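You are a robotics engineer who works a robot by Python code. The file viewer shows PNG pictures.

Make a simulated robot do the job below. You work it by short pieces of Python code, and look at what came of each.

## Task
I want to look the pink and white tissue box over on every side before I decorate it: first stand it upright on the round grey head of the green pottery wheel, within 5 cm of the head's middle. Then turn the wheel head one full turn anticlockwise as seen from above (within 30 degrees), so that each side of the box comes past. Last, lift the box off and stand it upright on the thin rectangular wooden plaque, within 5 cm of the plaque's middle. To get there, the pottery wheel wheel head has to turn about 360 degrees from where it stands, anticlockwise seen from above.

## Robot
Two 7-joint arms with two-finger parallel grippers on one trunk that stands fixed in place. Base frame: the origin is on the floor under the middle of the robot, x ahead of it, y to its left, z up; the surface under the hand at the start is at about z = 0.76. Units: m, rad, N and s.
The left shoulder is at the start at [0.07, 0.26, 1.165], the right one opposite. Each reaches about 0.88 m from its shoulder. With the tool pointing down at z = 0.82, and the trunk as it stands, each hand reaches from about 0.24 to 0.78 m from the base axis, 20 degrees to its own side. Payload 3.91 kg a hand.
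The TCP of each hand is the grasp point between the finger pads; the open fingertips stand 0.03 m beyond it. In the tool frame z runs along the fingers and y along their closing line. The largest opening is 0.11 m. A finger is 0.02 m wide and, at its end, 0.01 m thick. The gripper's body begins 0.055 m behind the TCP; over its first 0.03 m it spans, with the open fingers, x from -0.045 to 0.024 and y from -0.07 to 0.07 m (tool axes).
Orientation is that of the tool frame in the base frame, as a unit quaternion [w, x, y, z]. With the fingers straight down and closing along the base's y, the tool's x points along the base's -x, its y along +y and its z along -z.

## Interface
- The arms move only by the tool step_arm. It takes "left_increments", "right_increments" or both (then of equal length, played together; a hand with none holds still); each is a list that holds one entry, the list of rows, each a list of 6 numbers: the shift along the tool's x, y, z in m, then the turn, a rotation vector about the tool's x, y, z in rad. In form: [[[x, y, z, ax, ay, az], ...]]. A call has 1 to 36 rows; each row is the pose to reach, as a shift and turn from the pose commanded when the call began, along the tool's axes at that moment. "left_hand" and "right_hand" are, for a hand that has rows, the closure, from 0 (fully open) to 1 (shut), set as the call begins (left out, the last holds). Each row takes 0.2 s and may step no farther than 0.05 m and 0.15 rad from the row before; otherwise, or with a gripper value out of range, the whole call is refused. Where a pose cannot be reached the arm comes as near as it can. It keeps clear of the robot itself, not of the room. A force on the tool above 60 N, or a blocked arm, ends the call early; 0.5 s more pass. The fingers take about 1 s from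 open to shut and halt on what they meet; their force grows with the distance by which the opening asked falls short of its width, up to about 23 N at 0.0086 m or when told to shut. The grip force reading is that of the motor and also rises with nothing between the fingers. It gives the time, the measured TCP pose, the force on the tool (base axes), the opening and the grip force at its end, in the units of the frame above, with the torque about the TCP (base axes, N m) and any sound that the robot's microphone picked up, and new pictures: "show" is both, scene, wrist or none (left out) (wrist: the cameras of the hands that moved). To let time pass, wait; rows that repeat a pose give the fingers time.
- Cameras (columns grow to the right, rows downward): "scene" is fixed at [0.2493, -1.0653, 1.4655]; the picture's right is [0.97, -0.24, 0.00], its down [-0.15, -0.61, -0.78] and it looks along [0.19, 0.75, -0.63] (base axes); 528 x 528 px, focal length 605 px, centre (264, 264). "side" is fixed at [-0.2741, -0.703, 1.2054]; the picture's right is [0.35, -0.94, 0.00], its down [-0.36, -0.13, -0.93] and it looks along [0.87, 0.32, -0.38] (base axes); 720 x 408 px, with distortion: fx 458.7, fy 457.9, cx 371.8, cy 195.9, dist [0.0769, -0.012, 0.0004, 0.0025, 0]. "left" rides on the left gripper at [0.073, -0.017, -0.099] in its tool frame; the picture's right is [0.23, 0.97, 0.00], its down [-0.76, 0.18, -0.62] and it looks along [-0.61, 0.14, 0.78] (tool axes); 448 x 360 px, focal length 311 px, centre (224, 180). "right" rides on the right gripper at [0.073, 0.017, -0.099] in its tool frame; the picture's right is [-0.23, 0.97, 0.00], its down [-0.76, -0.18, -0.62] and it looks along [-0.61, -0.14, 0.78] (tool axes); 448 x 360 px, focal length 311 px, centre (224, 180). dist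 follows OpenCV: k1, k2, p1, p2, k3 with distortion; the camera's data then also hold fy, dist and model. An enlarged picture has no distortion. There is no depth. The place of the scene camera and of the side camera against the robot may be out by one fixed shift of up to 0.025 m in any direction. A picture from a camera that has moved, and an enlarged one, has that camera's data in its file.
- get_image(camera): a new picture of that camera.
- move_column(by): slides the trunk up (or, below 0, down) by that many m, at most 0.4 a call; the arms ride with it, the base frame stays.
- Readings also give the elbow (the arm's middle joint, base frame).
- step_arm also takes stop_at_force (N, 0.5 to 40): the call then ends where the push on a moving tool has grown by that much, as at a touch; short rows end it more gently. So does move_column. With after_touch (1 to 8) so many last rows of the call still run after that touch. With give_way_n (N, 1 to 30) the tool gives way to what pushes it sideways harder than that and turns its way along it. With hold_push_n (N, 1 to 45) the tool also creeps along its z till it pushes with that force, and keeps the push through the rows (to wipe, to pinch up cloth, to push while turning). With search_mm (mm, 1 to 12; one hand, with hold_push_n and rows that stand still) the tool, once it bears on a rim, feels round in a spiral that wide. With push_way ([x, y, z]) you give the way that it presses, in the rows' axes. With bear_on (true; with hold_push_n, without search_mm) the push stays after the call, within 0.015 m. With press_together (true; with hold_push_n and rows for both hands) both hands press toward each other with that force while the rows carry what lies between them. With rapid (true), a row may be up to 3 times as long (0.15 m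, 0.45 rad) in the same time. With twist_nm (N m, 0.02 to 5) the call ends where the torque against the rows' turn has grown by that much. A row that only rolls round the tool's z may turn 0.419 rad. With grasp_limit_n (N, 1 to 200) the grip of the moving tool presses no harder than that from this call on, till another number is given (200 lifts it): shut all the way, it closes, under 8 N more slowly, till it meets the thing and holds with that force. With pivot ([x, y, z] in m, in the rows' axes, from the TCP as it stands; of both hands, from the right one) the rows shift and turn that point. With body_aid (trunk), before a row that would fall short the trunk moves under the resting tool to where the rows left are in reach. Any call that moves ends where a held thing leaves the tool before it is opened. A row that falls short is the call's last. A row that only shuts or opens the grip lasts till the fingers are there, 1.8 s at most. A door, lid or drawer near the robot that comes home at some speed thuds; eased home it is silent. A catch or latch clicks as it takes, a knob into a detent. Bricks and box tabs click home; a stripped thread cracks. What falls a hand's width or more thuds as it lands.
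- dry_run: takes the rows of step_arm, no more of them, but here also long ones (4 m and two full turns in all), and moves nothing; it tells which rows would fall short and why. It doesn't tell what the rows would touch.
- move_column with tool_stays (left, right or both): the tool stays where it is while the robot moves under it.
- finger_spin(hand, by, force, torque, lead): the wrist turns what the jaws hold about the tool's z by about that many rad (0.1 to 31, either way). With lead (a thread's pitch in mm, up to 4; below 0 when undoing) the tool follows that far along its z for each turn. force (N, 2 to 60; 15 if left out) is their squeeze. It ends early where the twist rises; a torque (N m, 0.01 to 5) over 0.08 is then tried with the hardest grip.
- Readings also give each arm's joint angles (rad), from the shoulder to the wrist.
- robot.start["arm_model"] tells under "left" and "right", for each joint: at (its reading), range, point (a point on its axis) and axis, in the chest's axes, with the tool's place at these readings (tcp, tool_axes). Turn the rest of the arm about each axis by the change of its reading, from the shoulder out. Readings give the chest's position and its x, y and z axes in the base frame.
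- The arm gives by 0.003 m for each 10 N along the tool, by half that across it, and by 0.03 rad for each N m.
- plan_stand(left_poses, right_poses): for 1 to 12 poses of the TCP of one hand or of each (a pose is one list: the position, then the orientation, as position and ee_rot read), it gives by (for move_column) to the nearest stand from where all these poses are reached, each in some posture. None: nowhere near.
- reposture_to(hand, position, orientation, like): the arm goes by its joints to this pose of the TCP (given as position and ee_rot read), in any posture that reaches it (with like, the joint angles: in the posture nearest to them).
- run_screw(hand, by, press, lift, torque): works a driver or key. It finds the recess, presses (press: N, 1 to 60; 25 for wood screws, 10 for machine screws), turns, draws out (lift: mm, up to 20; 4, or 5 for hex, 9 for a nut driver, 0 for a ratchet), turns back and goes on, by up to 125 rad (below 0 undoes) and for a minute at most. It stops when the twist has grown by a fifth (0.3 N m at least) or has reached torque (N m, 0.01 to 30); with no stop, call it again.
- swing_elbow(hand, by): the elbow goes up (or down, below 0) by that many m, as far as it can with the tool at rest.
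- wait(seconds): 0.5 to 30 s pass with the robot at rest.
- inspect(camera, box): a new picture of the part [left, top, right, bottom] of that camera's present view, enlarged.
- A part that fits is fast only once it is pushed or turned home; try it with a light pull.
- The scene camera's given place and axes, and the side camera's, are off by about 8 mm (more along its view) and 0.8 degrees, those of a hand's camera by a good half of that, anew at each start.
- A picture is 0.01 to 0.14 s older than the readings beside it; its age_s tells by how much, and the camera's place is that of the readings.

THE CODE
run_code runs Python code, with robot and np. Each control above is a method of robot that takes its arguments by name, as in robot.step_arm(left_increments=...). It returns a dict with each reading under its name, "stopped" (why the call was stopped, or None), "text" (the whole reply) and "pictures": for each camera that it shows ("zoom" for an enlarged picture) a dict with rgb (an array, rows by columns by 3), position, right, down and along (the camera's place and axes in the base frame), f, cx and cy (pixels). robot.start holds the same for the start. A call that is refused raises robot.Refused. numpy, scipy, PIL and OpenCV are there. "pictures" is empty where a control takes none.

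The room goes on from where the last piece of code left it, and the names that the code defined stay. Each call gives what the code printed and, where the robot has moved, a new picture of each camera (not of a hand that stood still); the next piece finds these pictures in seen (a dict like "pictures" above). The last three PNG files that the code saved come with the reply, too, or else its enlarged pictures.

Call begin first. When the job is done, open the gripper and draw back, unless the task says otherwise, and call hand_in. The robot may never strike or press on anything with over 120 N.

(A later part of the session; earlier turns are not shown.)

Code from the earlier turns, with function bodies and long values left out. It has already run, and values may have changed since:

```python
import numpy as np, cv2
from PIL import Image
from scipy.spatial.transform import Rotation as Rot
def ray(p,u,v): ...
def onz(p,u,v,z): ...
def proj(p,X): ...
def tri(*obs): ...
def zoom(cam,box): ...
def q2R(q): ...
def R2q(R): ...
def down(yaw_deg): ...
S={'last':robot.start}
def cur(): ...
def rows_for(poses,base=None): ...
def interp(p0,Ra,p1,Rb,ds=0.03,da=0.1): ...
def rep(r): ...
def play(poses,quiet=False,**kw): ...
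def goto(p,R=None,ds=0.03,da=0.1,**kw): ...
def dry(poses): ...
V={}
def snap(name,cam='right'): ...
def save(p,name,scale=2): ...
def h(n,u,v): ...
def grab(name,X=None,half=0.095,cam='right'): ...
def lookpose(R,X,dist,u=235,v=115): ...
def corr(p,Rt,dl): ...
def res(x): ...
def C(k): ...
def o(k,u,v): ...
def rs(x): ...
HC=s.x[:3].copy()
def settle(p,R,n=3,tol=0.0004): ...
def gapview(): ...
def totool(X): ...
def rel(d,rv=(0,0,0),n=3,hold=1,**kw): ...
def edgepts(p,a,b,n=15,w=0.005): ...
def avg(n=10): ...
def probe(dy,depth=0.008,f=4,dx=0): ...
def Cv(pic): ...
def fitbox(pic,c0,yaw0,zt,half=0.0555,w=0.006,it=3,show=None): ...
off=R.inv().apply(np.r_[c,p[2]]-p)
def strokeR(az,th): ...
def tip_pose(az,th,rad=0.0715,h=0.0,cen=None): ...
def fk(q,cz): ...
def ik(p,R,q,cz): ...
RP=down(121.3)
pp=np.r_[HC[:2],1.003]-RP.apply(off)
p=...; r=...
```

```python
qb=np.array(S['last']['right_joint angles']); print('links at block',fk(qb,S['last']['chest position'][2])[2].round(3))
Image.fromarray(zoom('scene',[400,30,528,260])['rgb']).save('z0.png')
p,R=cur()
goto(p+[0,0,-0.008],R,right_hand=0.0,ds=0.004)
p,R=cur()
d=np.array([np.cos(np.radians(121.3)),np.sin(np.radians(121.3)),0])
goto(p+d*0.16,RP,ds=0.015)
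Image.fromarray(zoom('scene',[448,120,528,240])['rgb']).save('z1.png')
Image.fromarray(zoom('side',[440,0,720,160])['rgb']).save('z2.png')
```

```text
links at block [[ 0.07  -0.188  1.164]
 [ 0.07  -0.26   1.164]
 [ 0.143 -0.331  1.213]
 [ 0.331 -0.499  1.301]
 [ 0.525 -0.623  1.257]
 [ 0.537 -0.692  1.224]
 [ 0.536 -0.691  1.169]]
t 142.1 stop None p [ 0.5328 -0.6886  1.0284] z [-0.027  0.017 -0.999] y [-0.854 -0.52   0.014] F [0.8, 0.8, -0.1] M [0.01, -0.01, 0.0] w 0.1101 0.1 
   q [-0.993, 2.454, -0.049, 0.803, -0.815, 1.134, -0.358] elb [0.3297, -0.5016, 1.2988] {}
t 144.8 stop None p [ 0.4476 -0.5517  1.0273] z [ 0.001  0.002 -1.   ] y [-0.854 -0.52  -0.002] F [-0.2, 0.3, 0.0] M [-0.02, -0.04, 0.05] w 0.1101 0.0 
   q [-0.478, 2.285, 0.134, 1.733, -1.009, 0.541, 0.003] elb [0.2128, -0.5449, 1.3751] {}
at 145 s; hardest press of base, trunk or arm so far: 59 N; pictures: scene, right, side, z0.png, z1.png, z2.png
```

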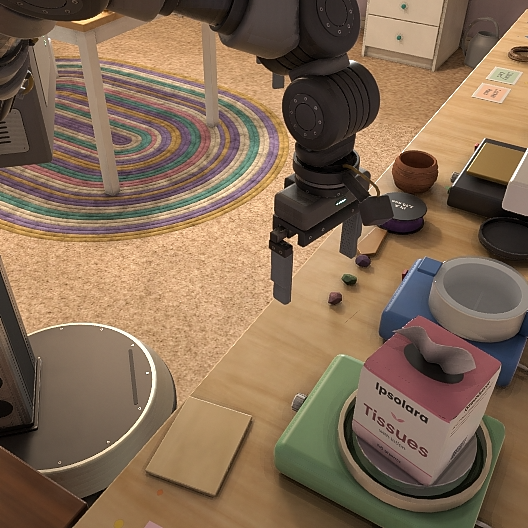

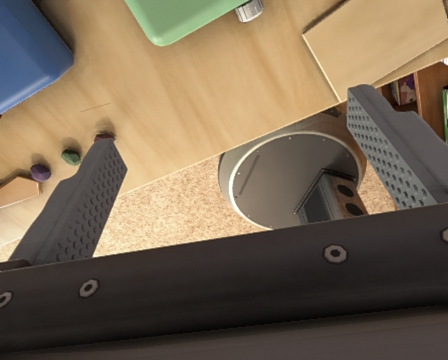

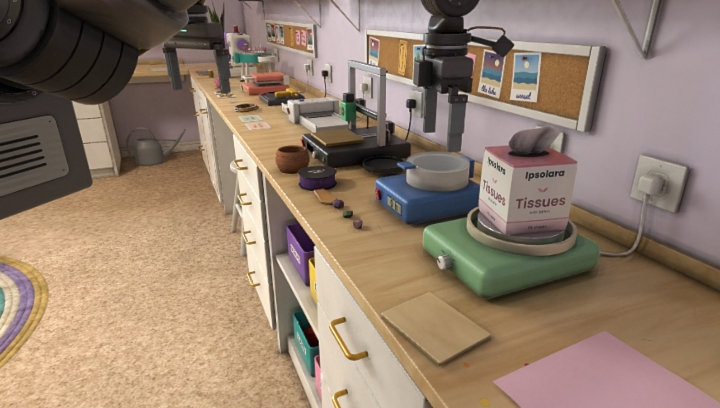

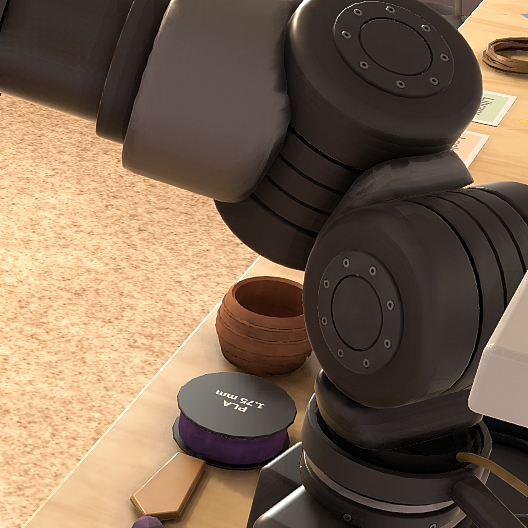

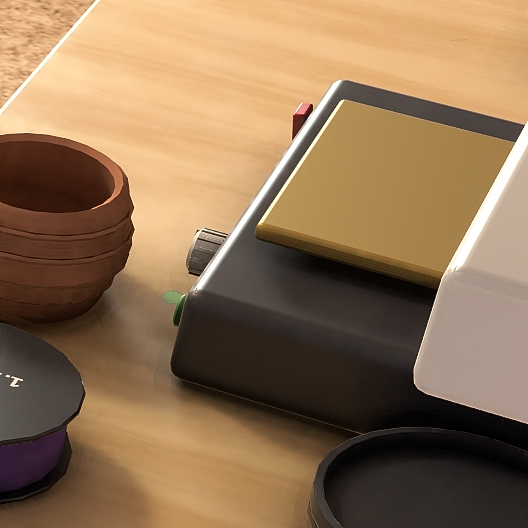

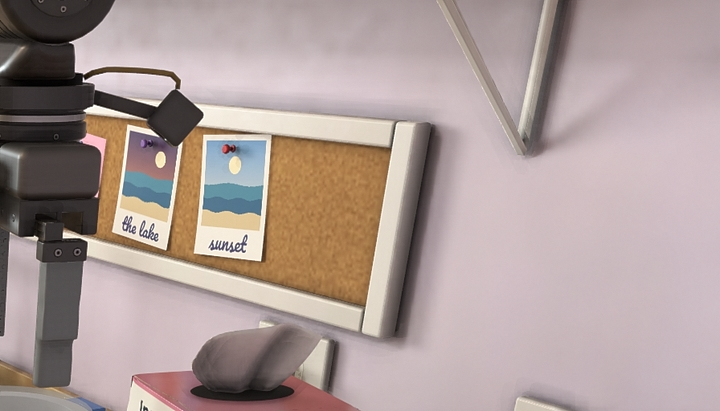

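```python
sc=robot.start['pictures']['scene']
for z in (1.22,1.25,1.28,1.31): print(z,onz(sc,502.3,208.2,z).round(3))
def lcur():
    l=S['last']; return np.array(l['left_position']),q2R(l['left_ee_rot'])
pL,RL=lcur()
def frame(z,xhint):
    z=np.array(z,float);z/=np.linalg.norm(z);x=np.array(xhint,float);x-=z*(x@z);x/=np.linalg.norm(x)
    return Rot.from_matrix(np.c_[x,np.cross(z,x),z])
LC={}
for nm,pp_,z,xh in [('a',[0.5,-0.05,1.3],[0.0,-1,0.0],[-1,0,0]),('b',[0.5,-0.05,1.3],[-0.25,-1,0.0],[-1,0,0]),('c',[0.48,-0.05,1.4],[0.15,-1,0.3],[0,0,1]),('d',[0.48,-0.05,1.25],[0.15,-1,-0.3],[0,0,-1])]:
    LC[nm]=(np.array(pp_),frame(z,xh))
    print(nm,robot.dry_run(left_increments=[rows_for([LC[nm]],lcur())])['text'])
```

```text
1.22 [ 0.506 -0.751  1.22 ]
1.25 [ 0.475 -0.79   1.25 ]
1.28 [ 0.443 -0.828  1.28 ]
1.31 [ 0.412 -0.866  1.31 ]
a every row is in reach
b every row is in reach
c every row is in reach
d left hand would fall short: row 1 (row 1: joint 3, 7 at its end (1 is at the shoulder); short by 0.125 m and 1.222 rad; another posture of the arm reaches the last pose; with body_aid the robot looks for a place from which the rows are in reach)
at 145 s; hardest press of base, trunk or arm so far: 59 N; pictures: scene, side
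```

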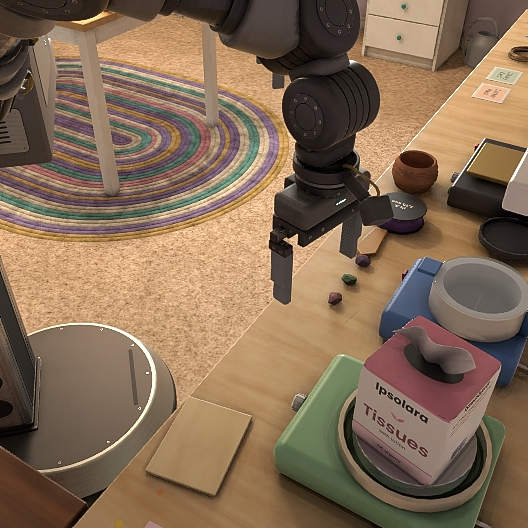

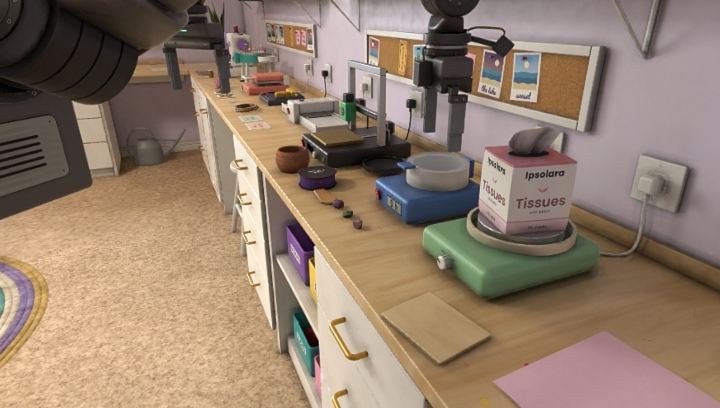

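```python
def lgoto(p,R,ds=0.02,da=0.1,**kw):
    p0,Ra=lcur(); ps=interp(p0,Ra,p,R,ds,da)
    r=robot.step_arm(left_increments=[rows_for(ps,(p0,Ra))],**kw); S['last']=r
    print('L',r['stopped'],r['left_position'],r['left_joint angles'],r['left_elbow']); return r
LHOME=lcur()
lgoto(np.array([0.5,-0.05,1.27]),frame([-0.2,-1,0],[-1,0,0]))
snap('L1','left'); 
Image.fromarray(np.rot90(V['L1']['rgb'],0)).resize((896,720),Image.LANCZOS).save('L1.png')
```

```text
L None [0.5006, -0.0493, 1.2697] [1.775, 0.511, -1.553, 1.737, 0.031, 0.541, -2.915] [0.407, 0.4182, 1.2328]
at 148 s; hardest press of base, trunk or arm so far: 59 N; pictures: scene, left, side, L1.png
```

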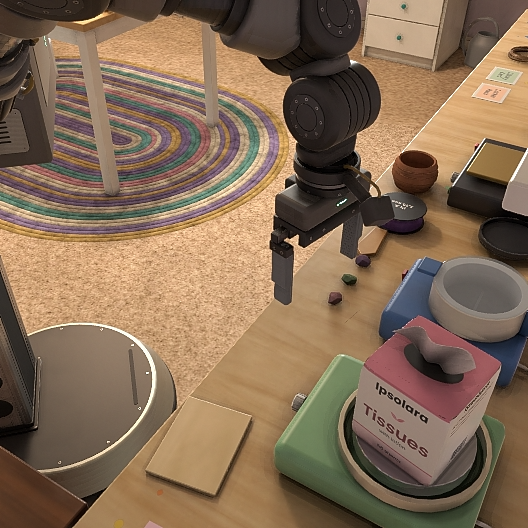

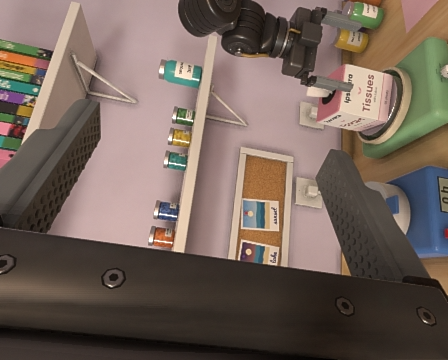

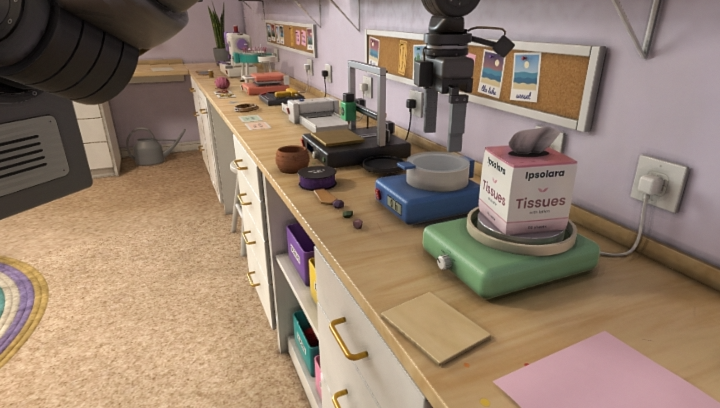

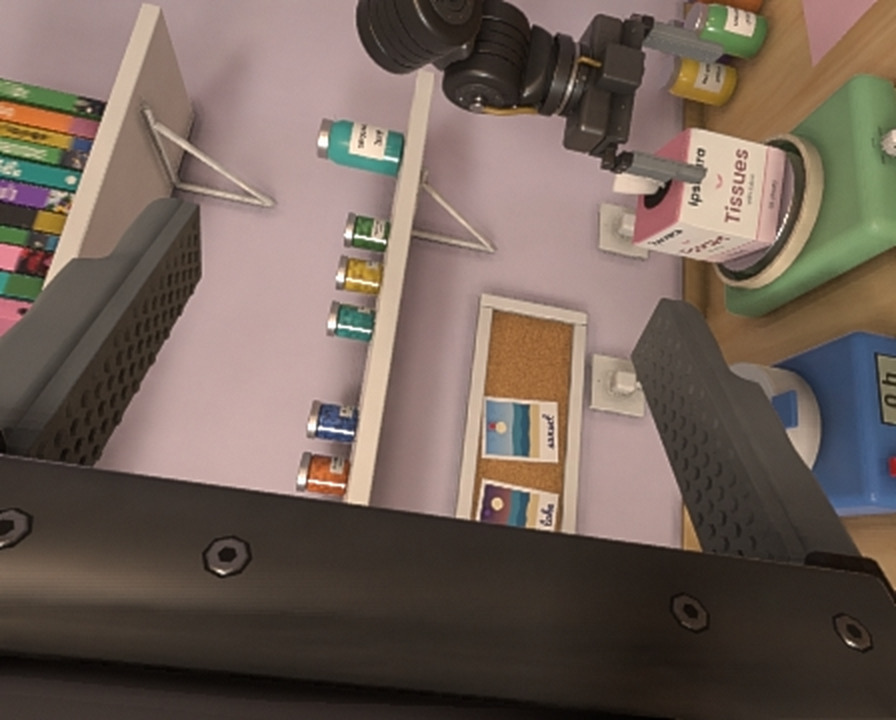

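```python
L1=V['L1']
c1=tri((L1,433/2,71/2),(sc,502.3,208.2)); c2=tri((L1,418/2,71/2),(sc,509.6,181.4)); print(c1,c2)
# front-edge direction from the left view (plane through camera) and the scene view
def plane_n(p,a,b): return np.cross(ray(p,*a)[1],ray(p,*b)[1])
n2=plane_n(sc,(509.6,181.4),(408+527*120/528,120+122*120/528)); d=np.cross(n2,[0,0,1]); d/=np.linalg.norm(d); print(np.degrees(np.arctan2(d[1],d[0])))
e=np.array([np.cos(np.radians(46)),np.sin(np.radians(46))]); nrm=np.array([-e[1],e[0]])
for nm,q in [('head centre',HC[:2]),('wrist at block',[0.537,-0.692])]: print(nm,(np.array(q)-c1[0][:2])@nrm,(np.array(q)-c1[0][:2])@e)
print('bracket foot',tri((L1,495/2,249/2),(robot.start['pictures']['side'],645,57)))
zz=zoom('left',[130,20,260,200])
lgoto(*LHOME)
```

```text
(array([ 0.4748, -0.7932,  1.2562]), [0.0046, 0.0046]) (array([ 0.4784, -0.7887,  1.2736]), [0.0056, 0.0056])
-134.87271621575056
head centre 0.023641668393006507 0.12644741520273697
wrist at block 0.02555649150938645 0.11600493843682119
bracket foot (array([ 0.699 , -0.8497,  1.115 ]), [0.0008, 0.0008])
L None [0.5239, -0.0277, 1.0659] [2.307, -0.187, -2.244, 1.447, -0.808, 0.812, -3.005] [0.3539, 0.1649, 1.3943]
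at 152 s; hardest press of base, trunk or arm so far: 59 N; pictures: scene, left, side, 250_zoom.png
```

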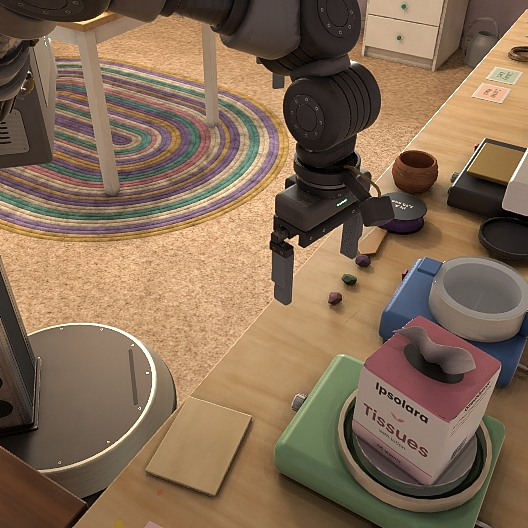

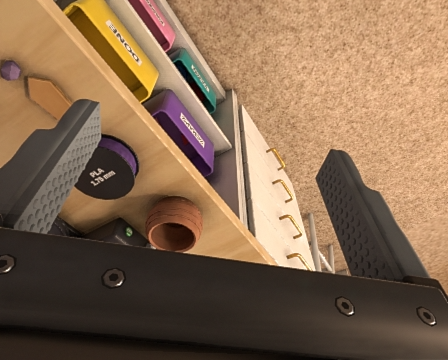

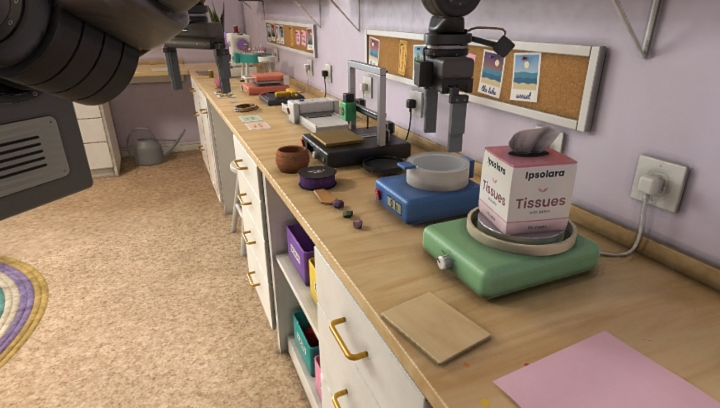

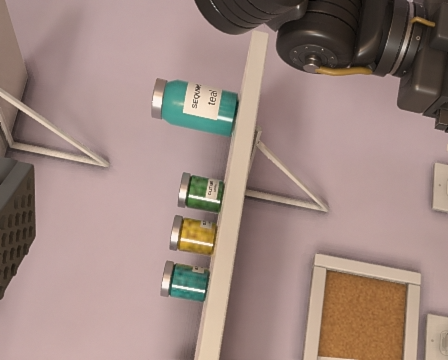

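```python
for nm,X_ in [('yellow jar',onz(L1,705/2,80/2,0.80)),('green jar',onz(L1,735/2,30/2,0.80)),('blue corner',onz(sc,382,312,0.82)),('bookcase corner z.8',onz(sc,85,500,0.8)),('bookcase corner z.9',onz(sc,85,500,0.9))]:
    d_=X_[:2]-HC[:2]; print(nm,X_.round(3),'r',np.linalg.norm(d_).round(3),'az',np.degrees(np.arctan2(d_[1],d_[0])).round(0)%360)
r=robot.step_arm(right_increments=[[[0]*6]*3],right_hand=1.0,grasp_limit_n=18); S['last']=r; rep(r)
r=robot.move_column(by=-0.1,tool_stays='right'); S['last']=r; rep(r); print(r['chest position'],r['left_position'])
A0=121.5
dry([tip_pose(A0,55,0.11,0.04)]+[tip_pose(a,55) for a in np.arange(A0,A0+91,10)]+[tip_pose(a,55,0.11,0.03) for a in np.arange(A0+90,A0-1,-10)])
```

```text
yellow jar [ 0.4   -1.066  0.8  ] r 0.407 az 249.0
green jar [ 0.324 -1.026  0.8  ] r 0.406 az 237.0
blue corner [ 0.59  -0.452  0.82 ] r 0.238 az 79.0
bookcase corner z.8 [ 0.136 -0.647  0.8  ] r 0.411 az 175.0
bookcase corner z.9 [ 0.153 -0.71   0.9  ] r 0.393 az 184.0
t 155.7 stop None p [ 0.4485 -0.5524  1.0264] z [ 0.006  0.003 -1.   ] y [-0.856 -0.518 -0.007] F [-1.8, 0.6, 0.1] M [-0.02, -0.03, 0.01] w 0.0 18.5 
   q [-0.475, 2.281, 0.133, 1.733, -1.007, 0.539, 0.003] elb [0.2087, -0.5459, 1.3722] {}
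t 157.9 stop None p [ 0.4506 -0.5512  1.0279] z [ 0.005  0.004 -1.   ] y [-0.856 -0.518 -0.006] F [-0.3, -0.3, -0.5] M [0.02, 0.03, -0.02] w 0.0 18.1 
   q [-0.349, 2.416, 0.117, 1.607, -1.143, 0.764, -0.124] elb [0.1978, -0.5085, 1.3202] {}
[-0.0003, -0.0009, 1.0633] [0.5249, -0.0283, 0.9663]
every row is in reach
at 158 s; hardest press of base, trunk or arm so far: 59 N; pictures: scene, right, left, side
```

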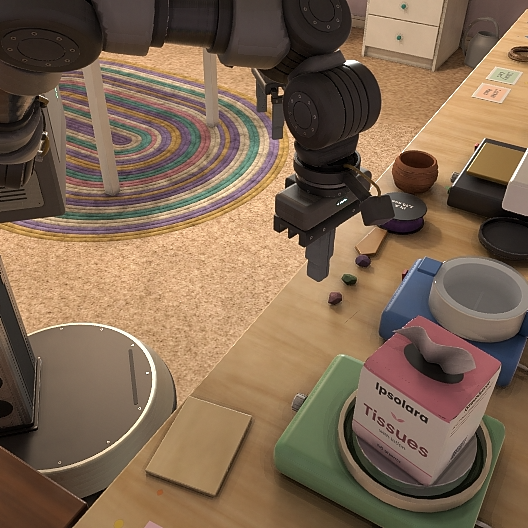

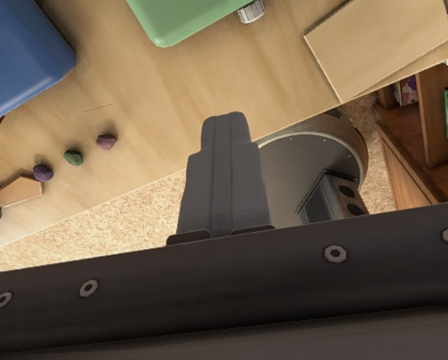

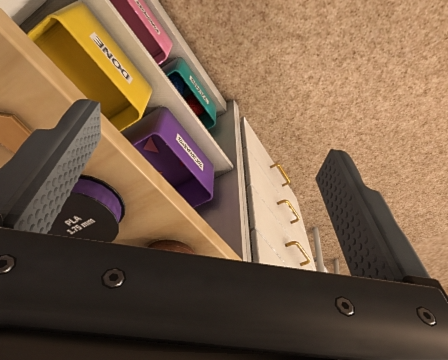

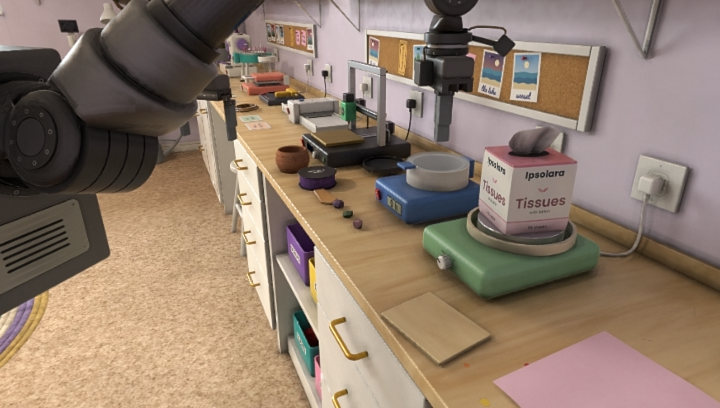

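```python
TH=55
goto(*tip_pose(A0,TH,0.14,0.10),ds=0.02,da=0.08)
goto(*tip_pose(A0,TH,0.10,0.035),ds=0.015)
goto(*tip_pose(A0,TH,0.076,0.010),ds=0.006)
def tipinfo():
    p,R=cur(); t=p+R.apply([-0.01,0,0.03]); d=t-HC
    az=np.degrees(np.arctan2(d[1],d[0]))%360; print('tip r %.4f az %.1f h %.4f'%(np.linalg.norm(d[:2]),az,d[2])); return np.linalg.norm(d[:2]),az,d[2]
tipinfo()
Image.fromarray(zoom('side',[430,170,590,260])['rgb']).save('z1.png')
Image.fromarray(zoom('scene',[320,340,450,470])['rgb']).save('z2.png')
```

```text
t 160.9 stop None p [ 0.4617 -0.5508  0.9609] z [ 0.43  -0.699 -0.571] y [-0.851 -0.525  0.001] F [0.2, 0.2, -0.2] M [-0.03, -0.03, 0.03] w 0.0 18.0 
   q [-0.595, 2.499, 0.218, 2.283, -1.295, -0.534, 0.771] elb [0.2684, -0.4813, 1.3025] {}
t 162.4 stop None p [ 0.4833 -0.5855  0.8956] z [ 0.425 -0.699 -0.576] y [-0.853 -0.522  0.005] F [-0.5, -0.4, -1.7] M [-0.04, -0.02, -0.01] w 0.0 18.2 
   q [-0.773, 2.41, 0.199, 2.119, -1.189, -0.677, 0.651] elb [0.293, -0.5095, 1.2484] {}
t 164.0 stop None p [ 0.4952 -0.6056  0.8717] z [ 0.429 -0.698 -0.573] y [-0.851 -0.525  0.002] F [-0.5, 0.1, -0.6] M [0.02, 0.01, 0.0] w 0.0 18.7 
   q [-0.836, 2.367, 0.199, 2.021, -1.107, -0.714, 0.541] elb [0.2969, -0.5224, 1.2261] {}
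tip r 0.0759 az 122.3 h 0.0104
at 164 s; hardest press of base, trunk or arm so far: 59 N; pictures: scene, right, side, z1.png, z2.png
```

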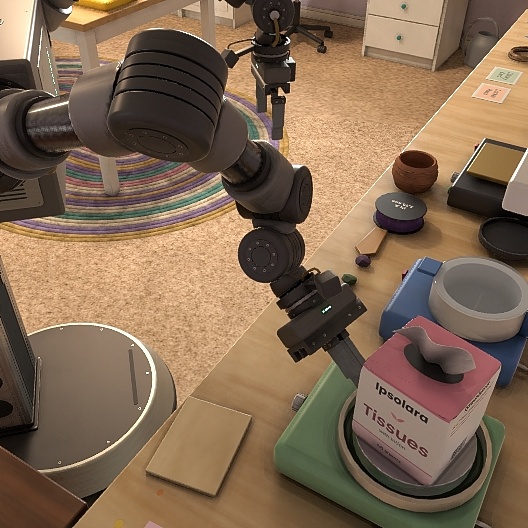

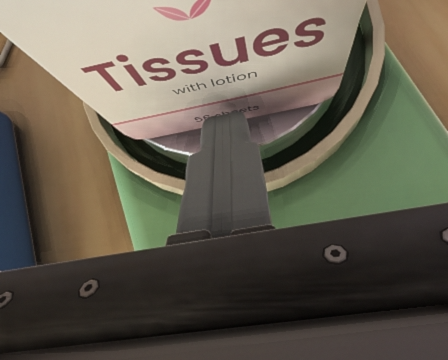

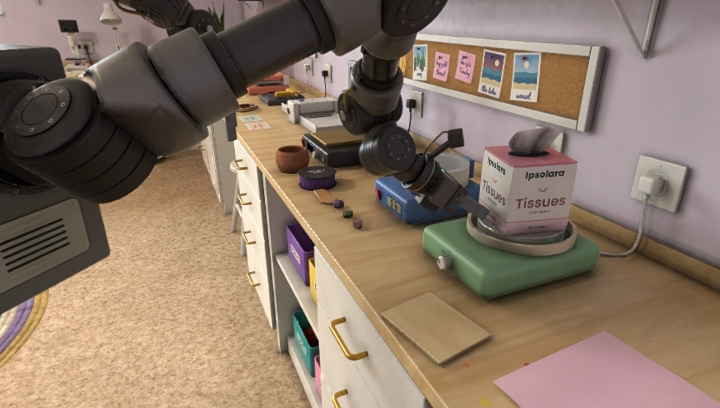

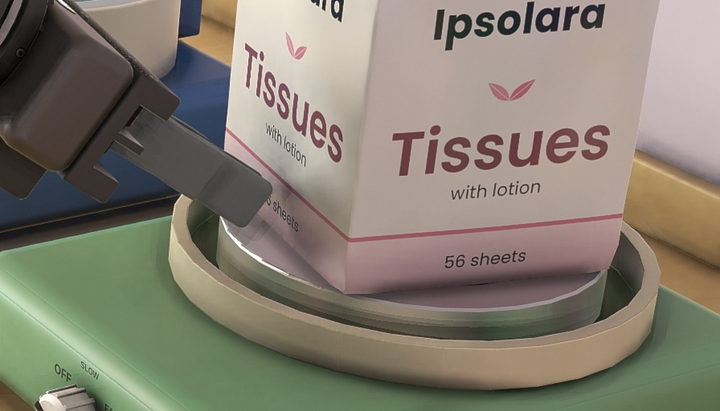

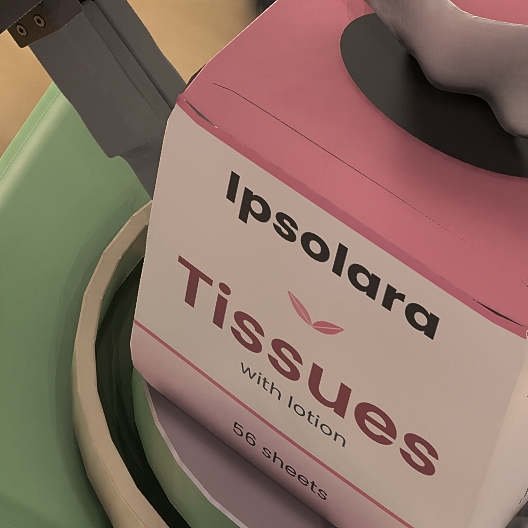

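```python
SC0=None
def boxyaw(guess,name=None):
    global SC0
    z=zoom('scene',[328,280,528,480])
    c0=SC0 if SC0 is not None else np.array([0.54,-0.68])
    c,y=fitbox(z,c0,guess,0.962,half=0.056,w=0.012,it=2)
    c,y=fitbox(z,c,y,0.962,half=0.056,w=0.005,it=2)
    if SC0 is None: SC0=c.copy()
    print('  shift from start',(c-SC0).round(4))
    if name: Image.fromarray(z['rgb']).save(name)
    return y
Y0=boxyaw(121.3,'y.png')
goto(*tip_pose(A0,TH,0.0715,0.006),ds=0.002)
r=goto(*tip_pose(A0,TH,0.0715,-0.006),ds=0.001,stop_at_force=3)
tipinfo(); avg(2)
Image.fromarray(zoom('side',[455,190,535,250])['rgb']).save('z1.png')
```

```text
box [ 0.5364 -0.6766] yaw 121.5 n [12 15 15 15] rms 0.001
box [ 0.5363 -0.6766] yaw 121.5 n [13 15 15 15] rms 0.0011
  shift from start [0. 0.]
t 165.3 stop None p [ 0.4985 -0.6073  0.8674] z [ 0.428 -0.7   -0.572] y [-0.852 -0.524  0.003] F [-0.2, 0.1, -0.4] M [0.04, -0.01, -0.01] w 0.0 17.6 
   q [-0.852, 2.361, 0.202, 2.0, -1.089, -0.716, 0.522] elb [0.2948, -0.5218, 1.2213] {}
t 167.3 stop stopped in row 8 (right hand): the force on the tool changed by as much as was asked; the commanded pose now lies on the row's line, as far along as the tool got p [ 0.5003 -0.6075  0.8631] z [ 0.43  -0.698 -0.573] y [-0.853 -0.521 -0.005] F [0.4, 0.5, 0.4] M [-0.02, -0.01, 0.04] w 0.0 18.2 
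   q [-0.864, 2.361, 0.204, 1.993, -1.084, -0.723, 0.531] elb [0.2961, -0.5195, 1.2198] {}
tip r 0.0717 az 119.6 h 0.0018
F [-0.21 -0.04  0.9 ] Ftool [ 0.7   0.2  -0.57] Mtool [ 0.022 -0.016 -0.011] +- [0.011 0.018 0.004] w 0.0
at 168 s; hardest press of base, trunk or arm so far: 59 N; pictures: scene, right, side, y.png, z1.png
```

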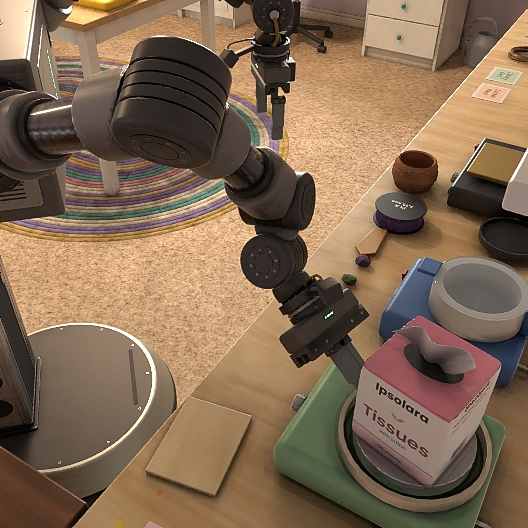

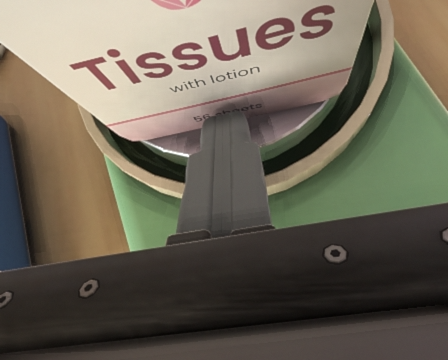

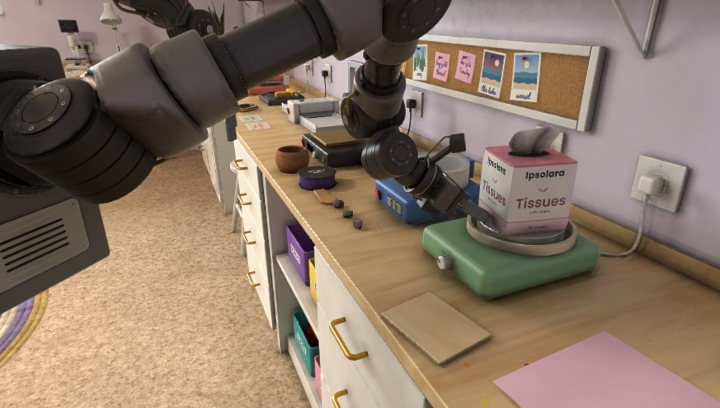

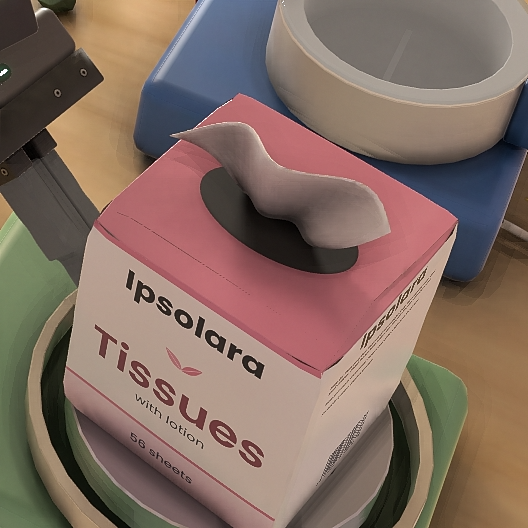

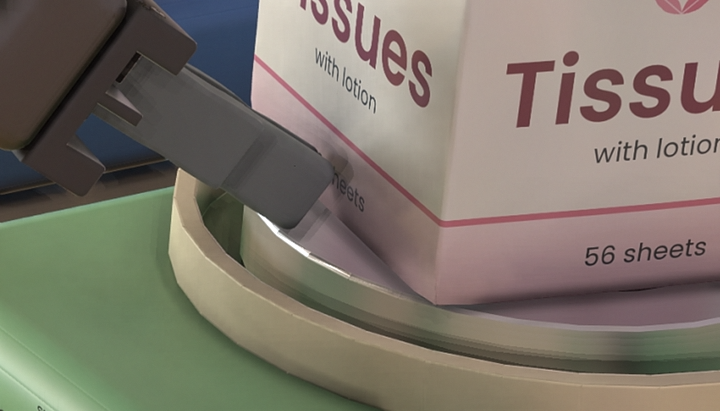

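```python
def arc(deg,step=2.8,push=4,hold=2):
    p,R=cur(); n=int(np.ceil(abs(deg)/step)); ps=[]
    for i in range(1,n+1):
        Rz=Rot.from_euler('z',deg*i/n,degrees=True); ps.append((HC+Rz.apply(p-HC),Rz*R))
    ps=ps+[ps[-1]]*hold
    assert len(ps)<=36
    r=play(ps,hold_push_n=push,push_way=list(map(float,R.inv().apply([0,0,-1]))))
    tipinfo(); return r
def press(push=4,n=5):
    p,R=cur()
    r=robot.step_arm(right_increments=[[[0]*6]*n],hold_push_n=push,push_way=list(map(float,R.inv().apply([0,0,-1])))); S['last']=r; rep(r); print(r.get('right_mean force')); tipinfo(); return r
press()
r=arc(20,step=2); print(r['text'][:300])
y=boxyaw(Y0+20,'y.png')
```

```text
t 169.6 stop None p [ 0.4988 -0.6077  0.8621] z [ 0.431 -0.7   -0.569] y [-0.854 -0.521 -0.006] F [0.3, -0.1, 3.4] M [-0.05, -0.05, 0.0] w 0.0 18.4 
   q [-0.866, 2.361, 0.204, 1.997, -1.086, -0.728, 0.538] elb [0.2958, -0.5192, 1.2168] {}
[-0.04, 0.0, 3.08]
tip r 0.0721 az 120.7 h 0.0009
t 172.2 stop None p [ 0.4759 -0.6281  0.8632] z [ 0.646 -0.508 -0.57 ] y [-0.622 -0.783 -0.006] F [0.3, -0.3, 2.6] M [-0.07, -0.07, -0.01] w 0.0 18.2 
   q [-0.365, 1.927, -0.136, 2.084, -0.55, -0.843, -0.501] elb [0.1443, -0.616, 1.1737] {}
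tip r 0.0716 az 139.9 h 0.0020
time: 172.2
left_position: [0.5238, -0.0271, 0.9657]
left_ee_rot: [-0.002, 0.0, 1.0, -0.002]
left_force: [0.1, 0.4, 0.0]
left_mean force: [0.06, 0.12, 0.25]
left_moment: [0.04, 0.01, 0.01]
left_gripper_width: 0.11
left_gripper_force: 0.1
left_joint angles: [2.306, -0.187, -2.243, 1.445, -0.81, 0.812
box [ 0.5361 -0.6775] yaw 131.6 n [13 15 15 13] rms 0.0011
box [ 0.5364 -0.677 ] yaw 131.9 n [14 15 15 15] rms 0.001
  shift from start [ 0.0001 -0.0004]
at 172 s; hardest press of base, trunk or arm so far: 59 N; pictures: scene, right, side, y.png
```

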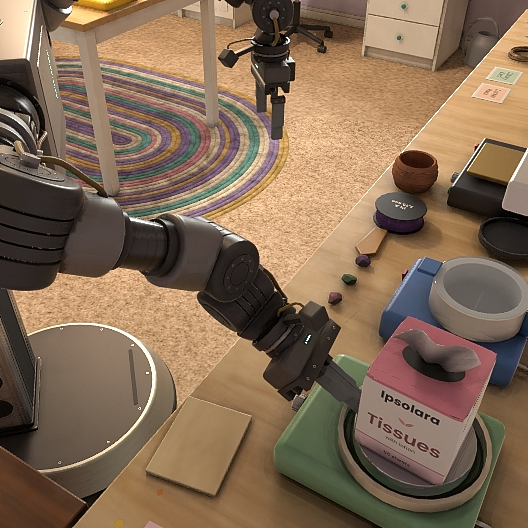

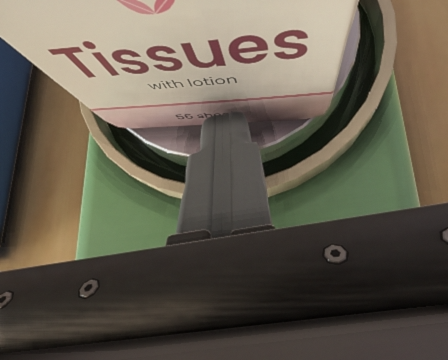

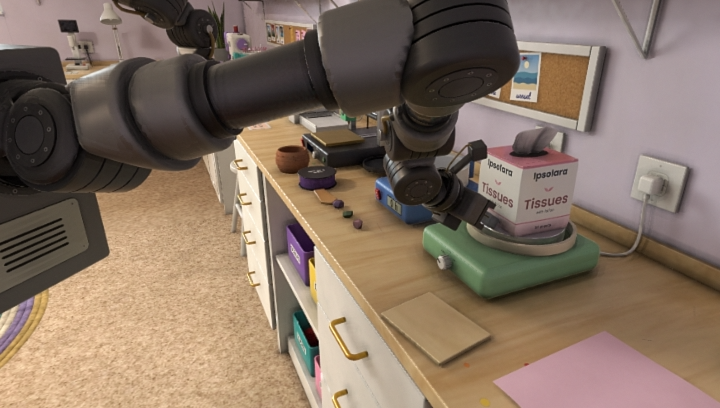

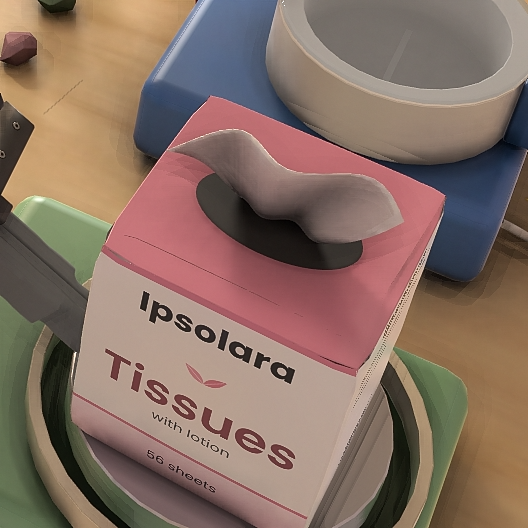

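```python
press(6)
r=arc(25,step=2,push=6)
y=boxyaw(y+25,'y.png')
```

```text
t 173.4 stop None p [ 0.4755 -0.6276  0.8631] z [ 0.645 -0.51  -0.569] y [-0.624 -0.782 -0.006] F [0.0, -0.4, 5.0] M [-0.05, -0.05, -0.02] w 0.0 18.3 
   q [-0.36, 1.923, -0.141, 2.086, -0.546, -0.846, -0.508] elb [0.1414, -0.6193, 1.1751] {}
[-0.48, 0.0, 5.26]
tip r 0.0722 az 139.9 h 0.0019
t 176.6 stop None p [ 0.458  -0.6622  0.863 ] z [ 0.801 -0.19  -0.567] y [-0.234 -0.972 -0.004] F [-0.1, 0.3, 6.4] M [-0.02, -0.1, 0.0] w 0.0 18.0 
   q [0.04, 1.965, -0.834, 1.932, 0.162, -0.3, -1.178] elb [0.0855, -0.6178, 1.1897] {}
tip r 0.0717 az 164.4 h 0.0019
box [ 0.538  -0.6787] yaw 151.1 n [15 15 10 13] rms 0.0012
box [ 0.5381 -0.6784] yaw 151.5 n [15 15 12 15] rms 0.0011
  shift from start [ 0.0018 -0.0018]
at 177 s; hardest press of base, trunk or arm so far: 59 N; pictures: scene, right, side, y.png
```

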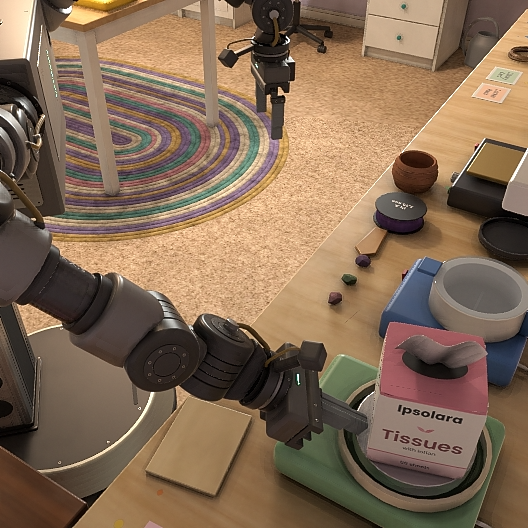

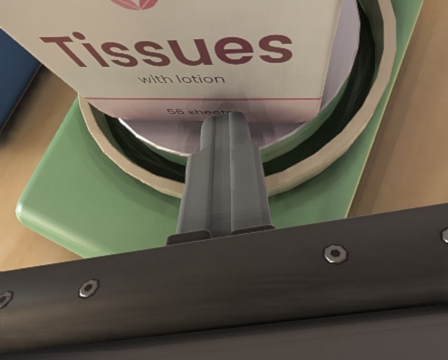

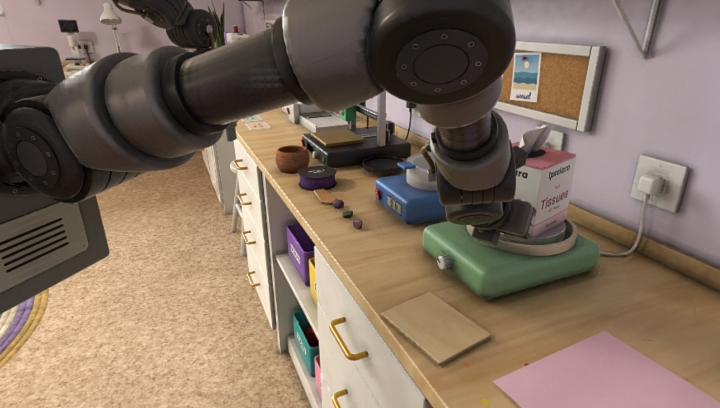

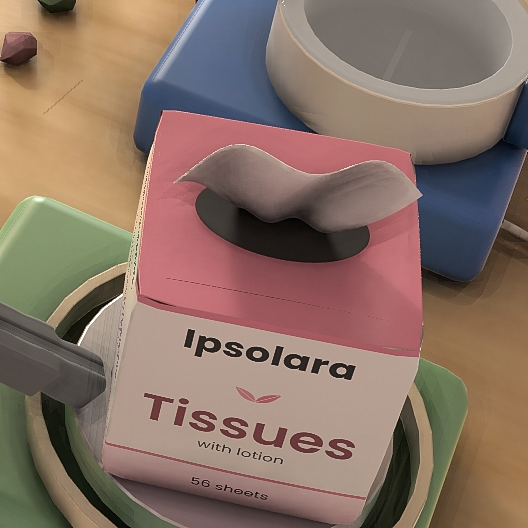

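```python
def lift(h=0.008):
    p,R=cur(); return goto(p+[0,0,h],R,ds=0.003,quiet=True)
def touch(az,rad=0.0735,th=58):
    goto(*tip_pose(az,th,rad,0.009),ds=0.004,da=0.04,quiet=True)
    goto(*tip_pose(az,th,rad,0.006),ds=0.001,quiet=True)
    r=goto(*tip_pose(az,th,rad,-0.004),ds=0.001,stop_at_force=3,quiet=True); print('touch',bool(r['stopped'])); tipinfo()
    return r
lift(); p,R=cur(); goto(*tip_pose(164,58,0.078,0.010),ds=0.003,quiet=True)
touch(y)
y=boxyaw(y)
press(8)
r=arc(25,step=0.8,push=8)
y=boxyaw(y+25,'y.png')
Image.fromarray(zoom('scene',[380,440,500,520])['rgb']).save('z1.png')
```

```text
touch True
tip r 0.0731 az 151.7 h 0.0030
box [ 0.5381 -0.6788] yaw 151.8 n [15 15 10 13] rms 0.0012
box [ 0.5383 -0.6784] yaw 152.1 n [15 15 12 15] rms 0.0011
  shift from start [ 0.002  -0.0019]
t 184.9 stop None p [ 0.4641 -0.6389  0.8623] z [ 0.745 -0.408 -0.527] y [-0.48  -0.877  0.002] F [-0.1, 0.2, 6.7] M [-0.1, -0.17, 0.03] w 0.0 17.7 
   q [-0.012, 1.888, -0.62, 2.075, -0.091, -0.73, -0.977] elb [0.0934, -0.628, 1.1677] {}
[0.03, 0.18, 6.02]
tip r 0.0739 az 149.8 h 0.0021
t 191.9 stop None p [ 0.4519 -0.6791  0.8614] z [ 0.848 -0.052 -0.527] y [-0.06  -0.998  0.001] F [-0.2, 0.2, 8.7] M [0.01, -0.18, 0.0] w 0.0 18.3 
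   q [0.065, 1.944, -0.958, 1.803, 0.351, -0.052, -1.314] elb [0.0798, -0.6212, 1.1772] {}
tip r 0.0737 az 175.7 h 0.0012
box [ 0.5381 -0.6781] yaw 172.9 n [15 15 11 15] rms 0.0014
box [ 0.5381 -0.6781] yaw 172.7 n [15 15 11 15] rms 0.001
  shift from start [ 0.0018 -0.0016]
at 192 s; hardest press of base, trunk or arm so far: 59 N; pictures: scene, right, side, y.png, z1.png
```

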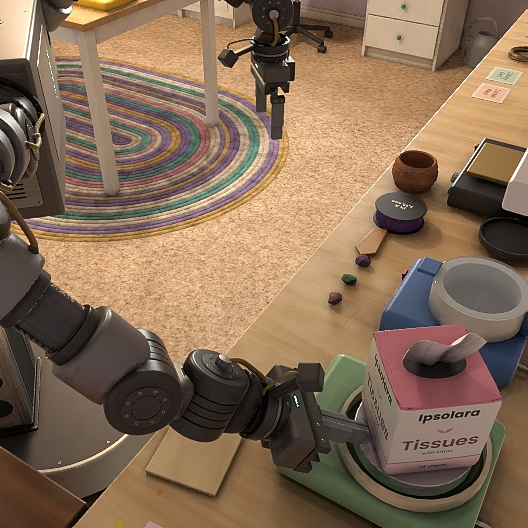

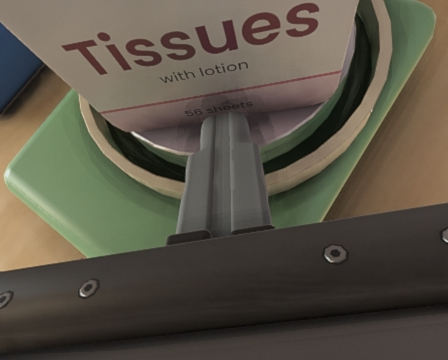

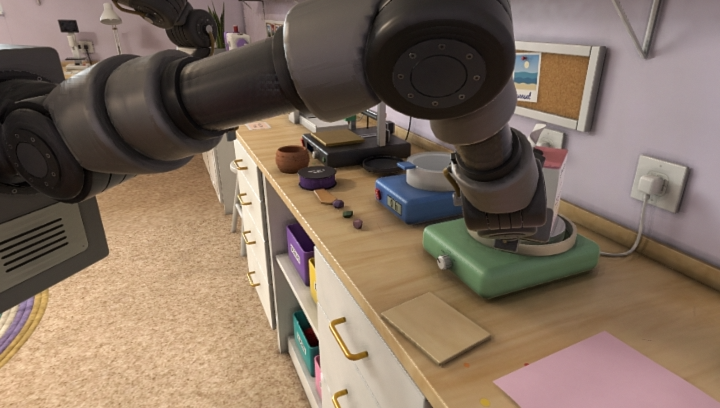

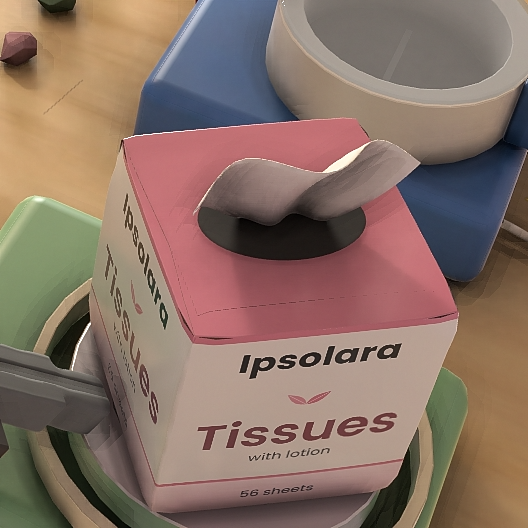

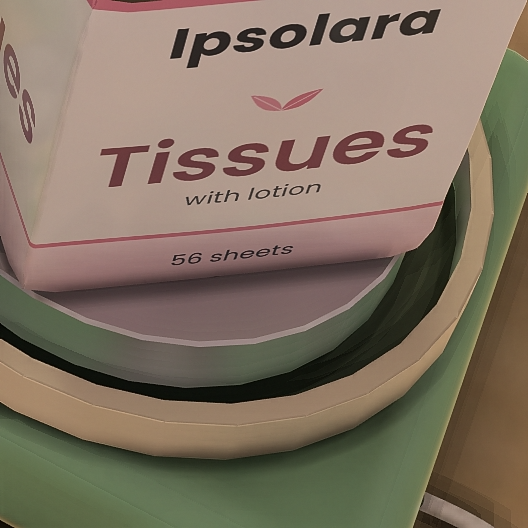

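```python
from scipy.ndimage import map_coordinates, gaussian_filter
SCH=HC[:2]+(SC0-np.array([0.5459,-0.6862]))
def polar(z,cen,zz,a0=215,a1=335,r0=0.066,r1=0.082):
    aa=np.radians(np.arange(a0,a1,0.1)); rr=np.linspace(r1,r0,160)
    A,Rr=np.meshgrid(aa,rr); Q=np.stack([cen[0]+Rr*np.cos(A),cen[1]+Rr*np.sin(A),np.full_like(A,zz)],-1).reshape(-1,3)
    uv=proj(z,Q)
    return np.stack([map_coordinates(z['rgb'][...,c].astype(float),[uv[:,1],uv[:,0]],order=1).reshape(A.shape) for c in range(3)],-1).astype(np.uint8)
def rim(): 
    return zoom('scene',[378,425,478,525])
RIM=[(y,rim())]
for i in range(4):
    r=arc(4.5,step=0.9,push=8); y=boxyaw(y+3.6); RIM.append((y,rim()))
Image.fromarray(np.vstack([polar(z,SCH,0.836) for _,z in RIM])).save('pol.png')
print([round(a,1) for a,_ in RIM])
```

```text
t 193.7 stop None p [ 0.4531 -0.6857  0.8626] z [ 0.852  0.014 -0.524] y [ 0.016 -1.    -0.   ] F [-0.3, 0.3, 8.3] M [0.01, -0.18, -0.02] w 0.0 18.2 
   q [0.065, 1.932, -0.972, 1.733, 0.382, 0.072, -1.34] elb [0.0841, -0.6229, 1.176] {}
tip r 0.0722 az 179.6 h 0.0025
box [ 0.538  -0.6781] yaw 176.3 n [15 15 11 15] rms 0.001
box [ 0.538  -0.6778] yaw 176.6 n [15 15 11 15] rms 0.001
  shift from start [ 0.0017 -0.0012]
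t 195.3 stop None p [ 0.4512 -0.6943  0.8633] z [ 0.849  0.086 -0.521] y [ 0.099 -0.995 -0.001] F [-0.3, 0.3, 8.9] M [0.03, -0.17, 0.02] w 0.0 18.3 
   q [0.059, 1.909, -0.97, 1.648, 0.405, 0.202, -1.367] elb [0.0808, -0.6261, 1.1662] {}
tip r 0.0744 az 184.9 h 0.0033
box [ 0.5379 -0.6781] yaw 180.8 n [15 15 12 15] rms 0.0015
box [ 0.538 -0.678] yaw 180.7 n [15 15 11 15] rms 0.0008
  shift from start [ 0.0016 -0.0014]
t 197.0 stop None p [ 0.4521 -0.7014  0.8633] z [ 0.84   0.15  -0.522] y [ 0.172 -0.985 -0.006] F [0.2, -0.9, 7.8] M [0.02, -0.17, 0.01] w 0.0 18.0 
   q [0.052, 1.885, -0.956, 1.567, 0.412, 0.325, -1.384] elb [0.0814, -0.6275, 1.1606] {}
tip r 0.0744 az 189.2 h 0.0032
box [ 0.5378 -0.6781] yaw 184.9 n [15 15 11 15] rms 0.0008
box [ 0.5379 -0.6779] yaw 185.0 n [15 15 12 15] rms 0.0007
  shift from start [ 0.0015 -0.0013]
t 198.6 stop None p [ 0.4546 -0.7069  0.8609] z [ 0.825  0.214 -0.524] y [ 0.25  -0.968 -0.001] F [-0.6, 0.5, 8.4] M [0.04, -0.18, 0.03] w 0.0 18.7 
   q [0.035, 1.854, -0.92, 1.473, 0.407, 0.459, -1.415] elb [0.0843, -0.6312, 1.147] {}
tip r 0.0731 az 192.6 h 0.0008
box [ 0.5378 -0.678 ] yaw 189.1 n [15 15 11 15] rms 0.0006
box [ 0.5378 -0.6778] yaw 189.2 n [15 15 12 15] rms 0.0006
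  shift from start [ 0.0015 -0.0013]
[np.float64(172.7), np.float64(176.6), np.float64(180.7), np.float64(185.0), np.float64(189.2)]
at 199 s; hardest press of base, trunk or arm so far: 59 N; pictures: scene, right, side, pol.png
```

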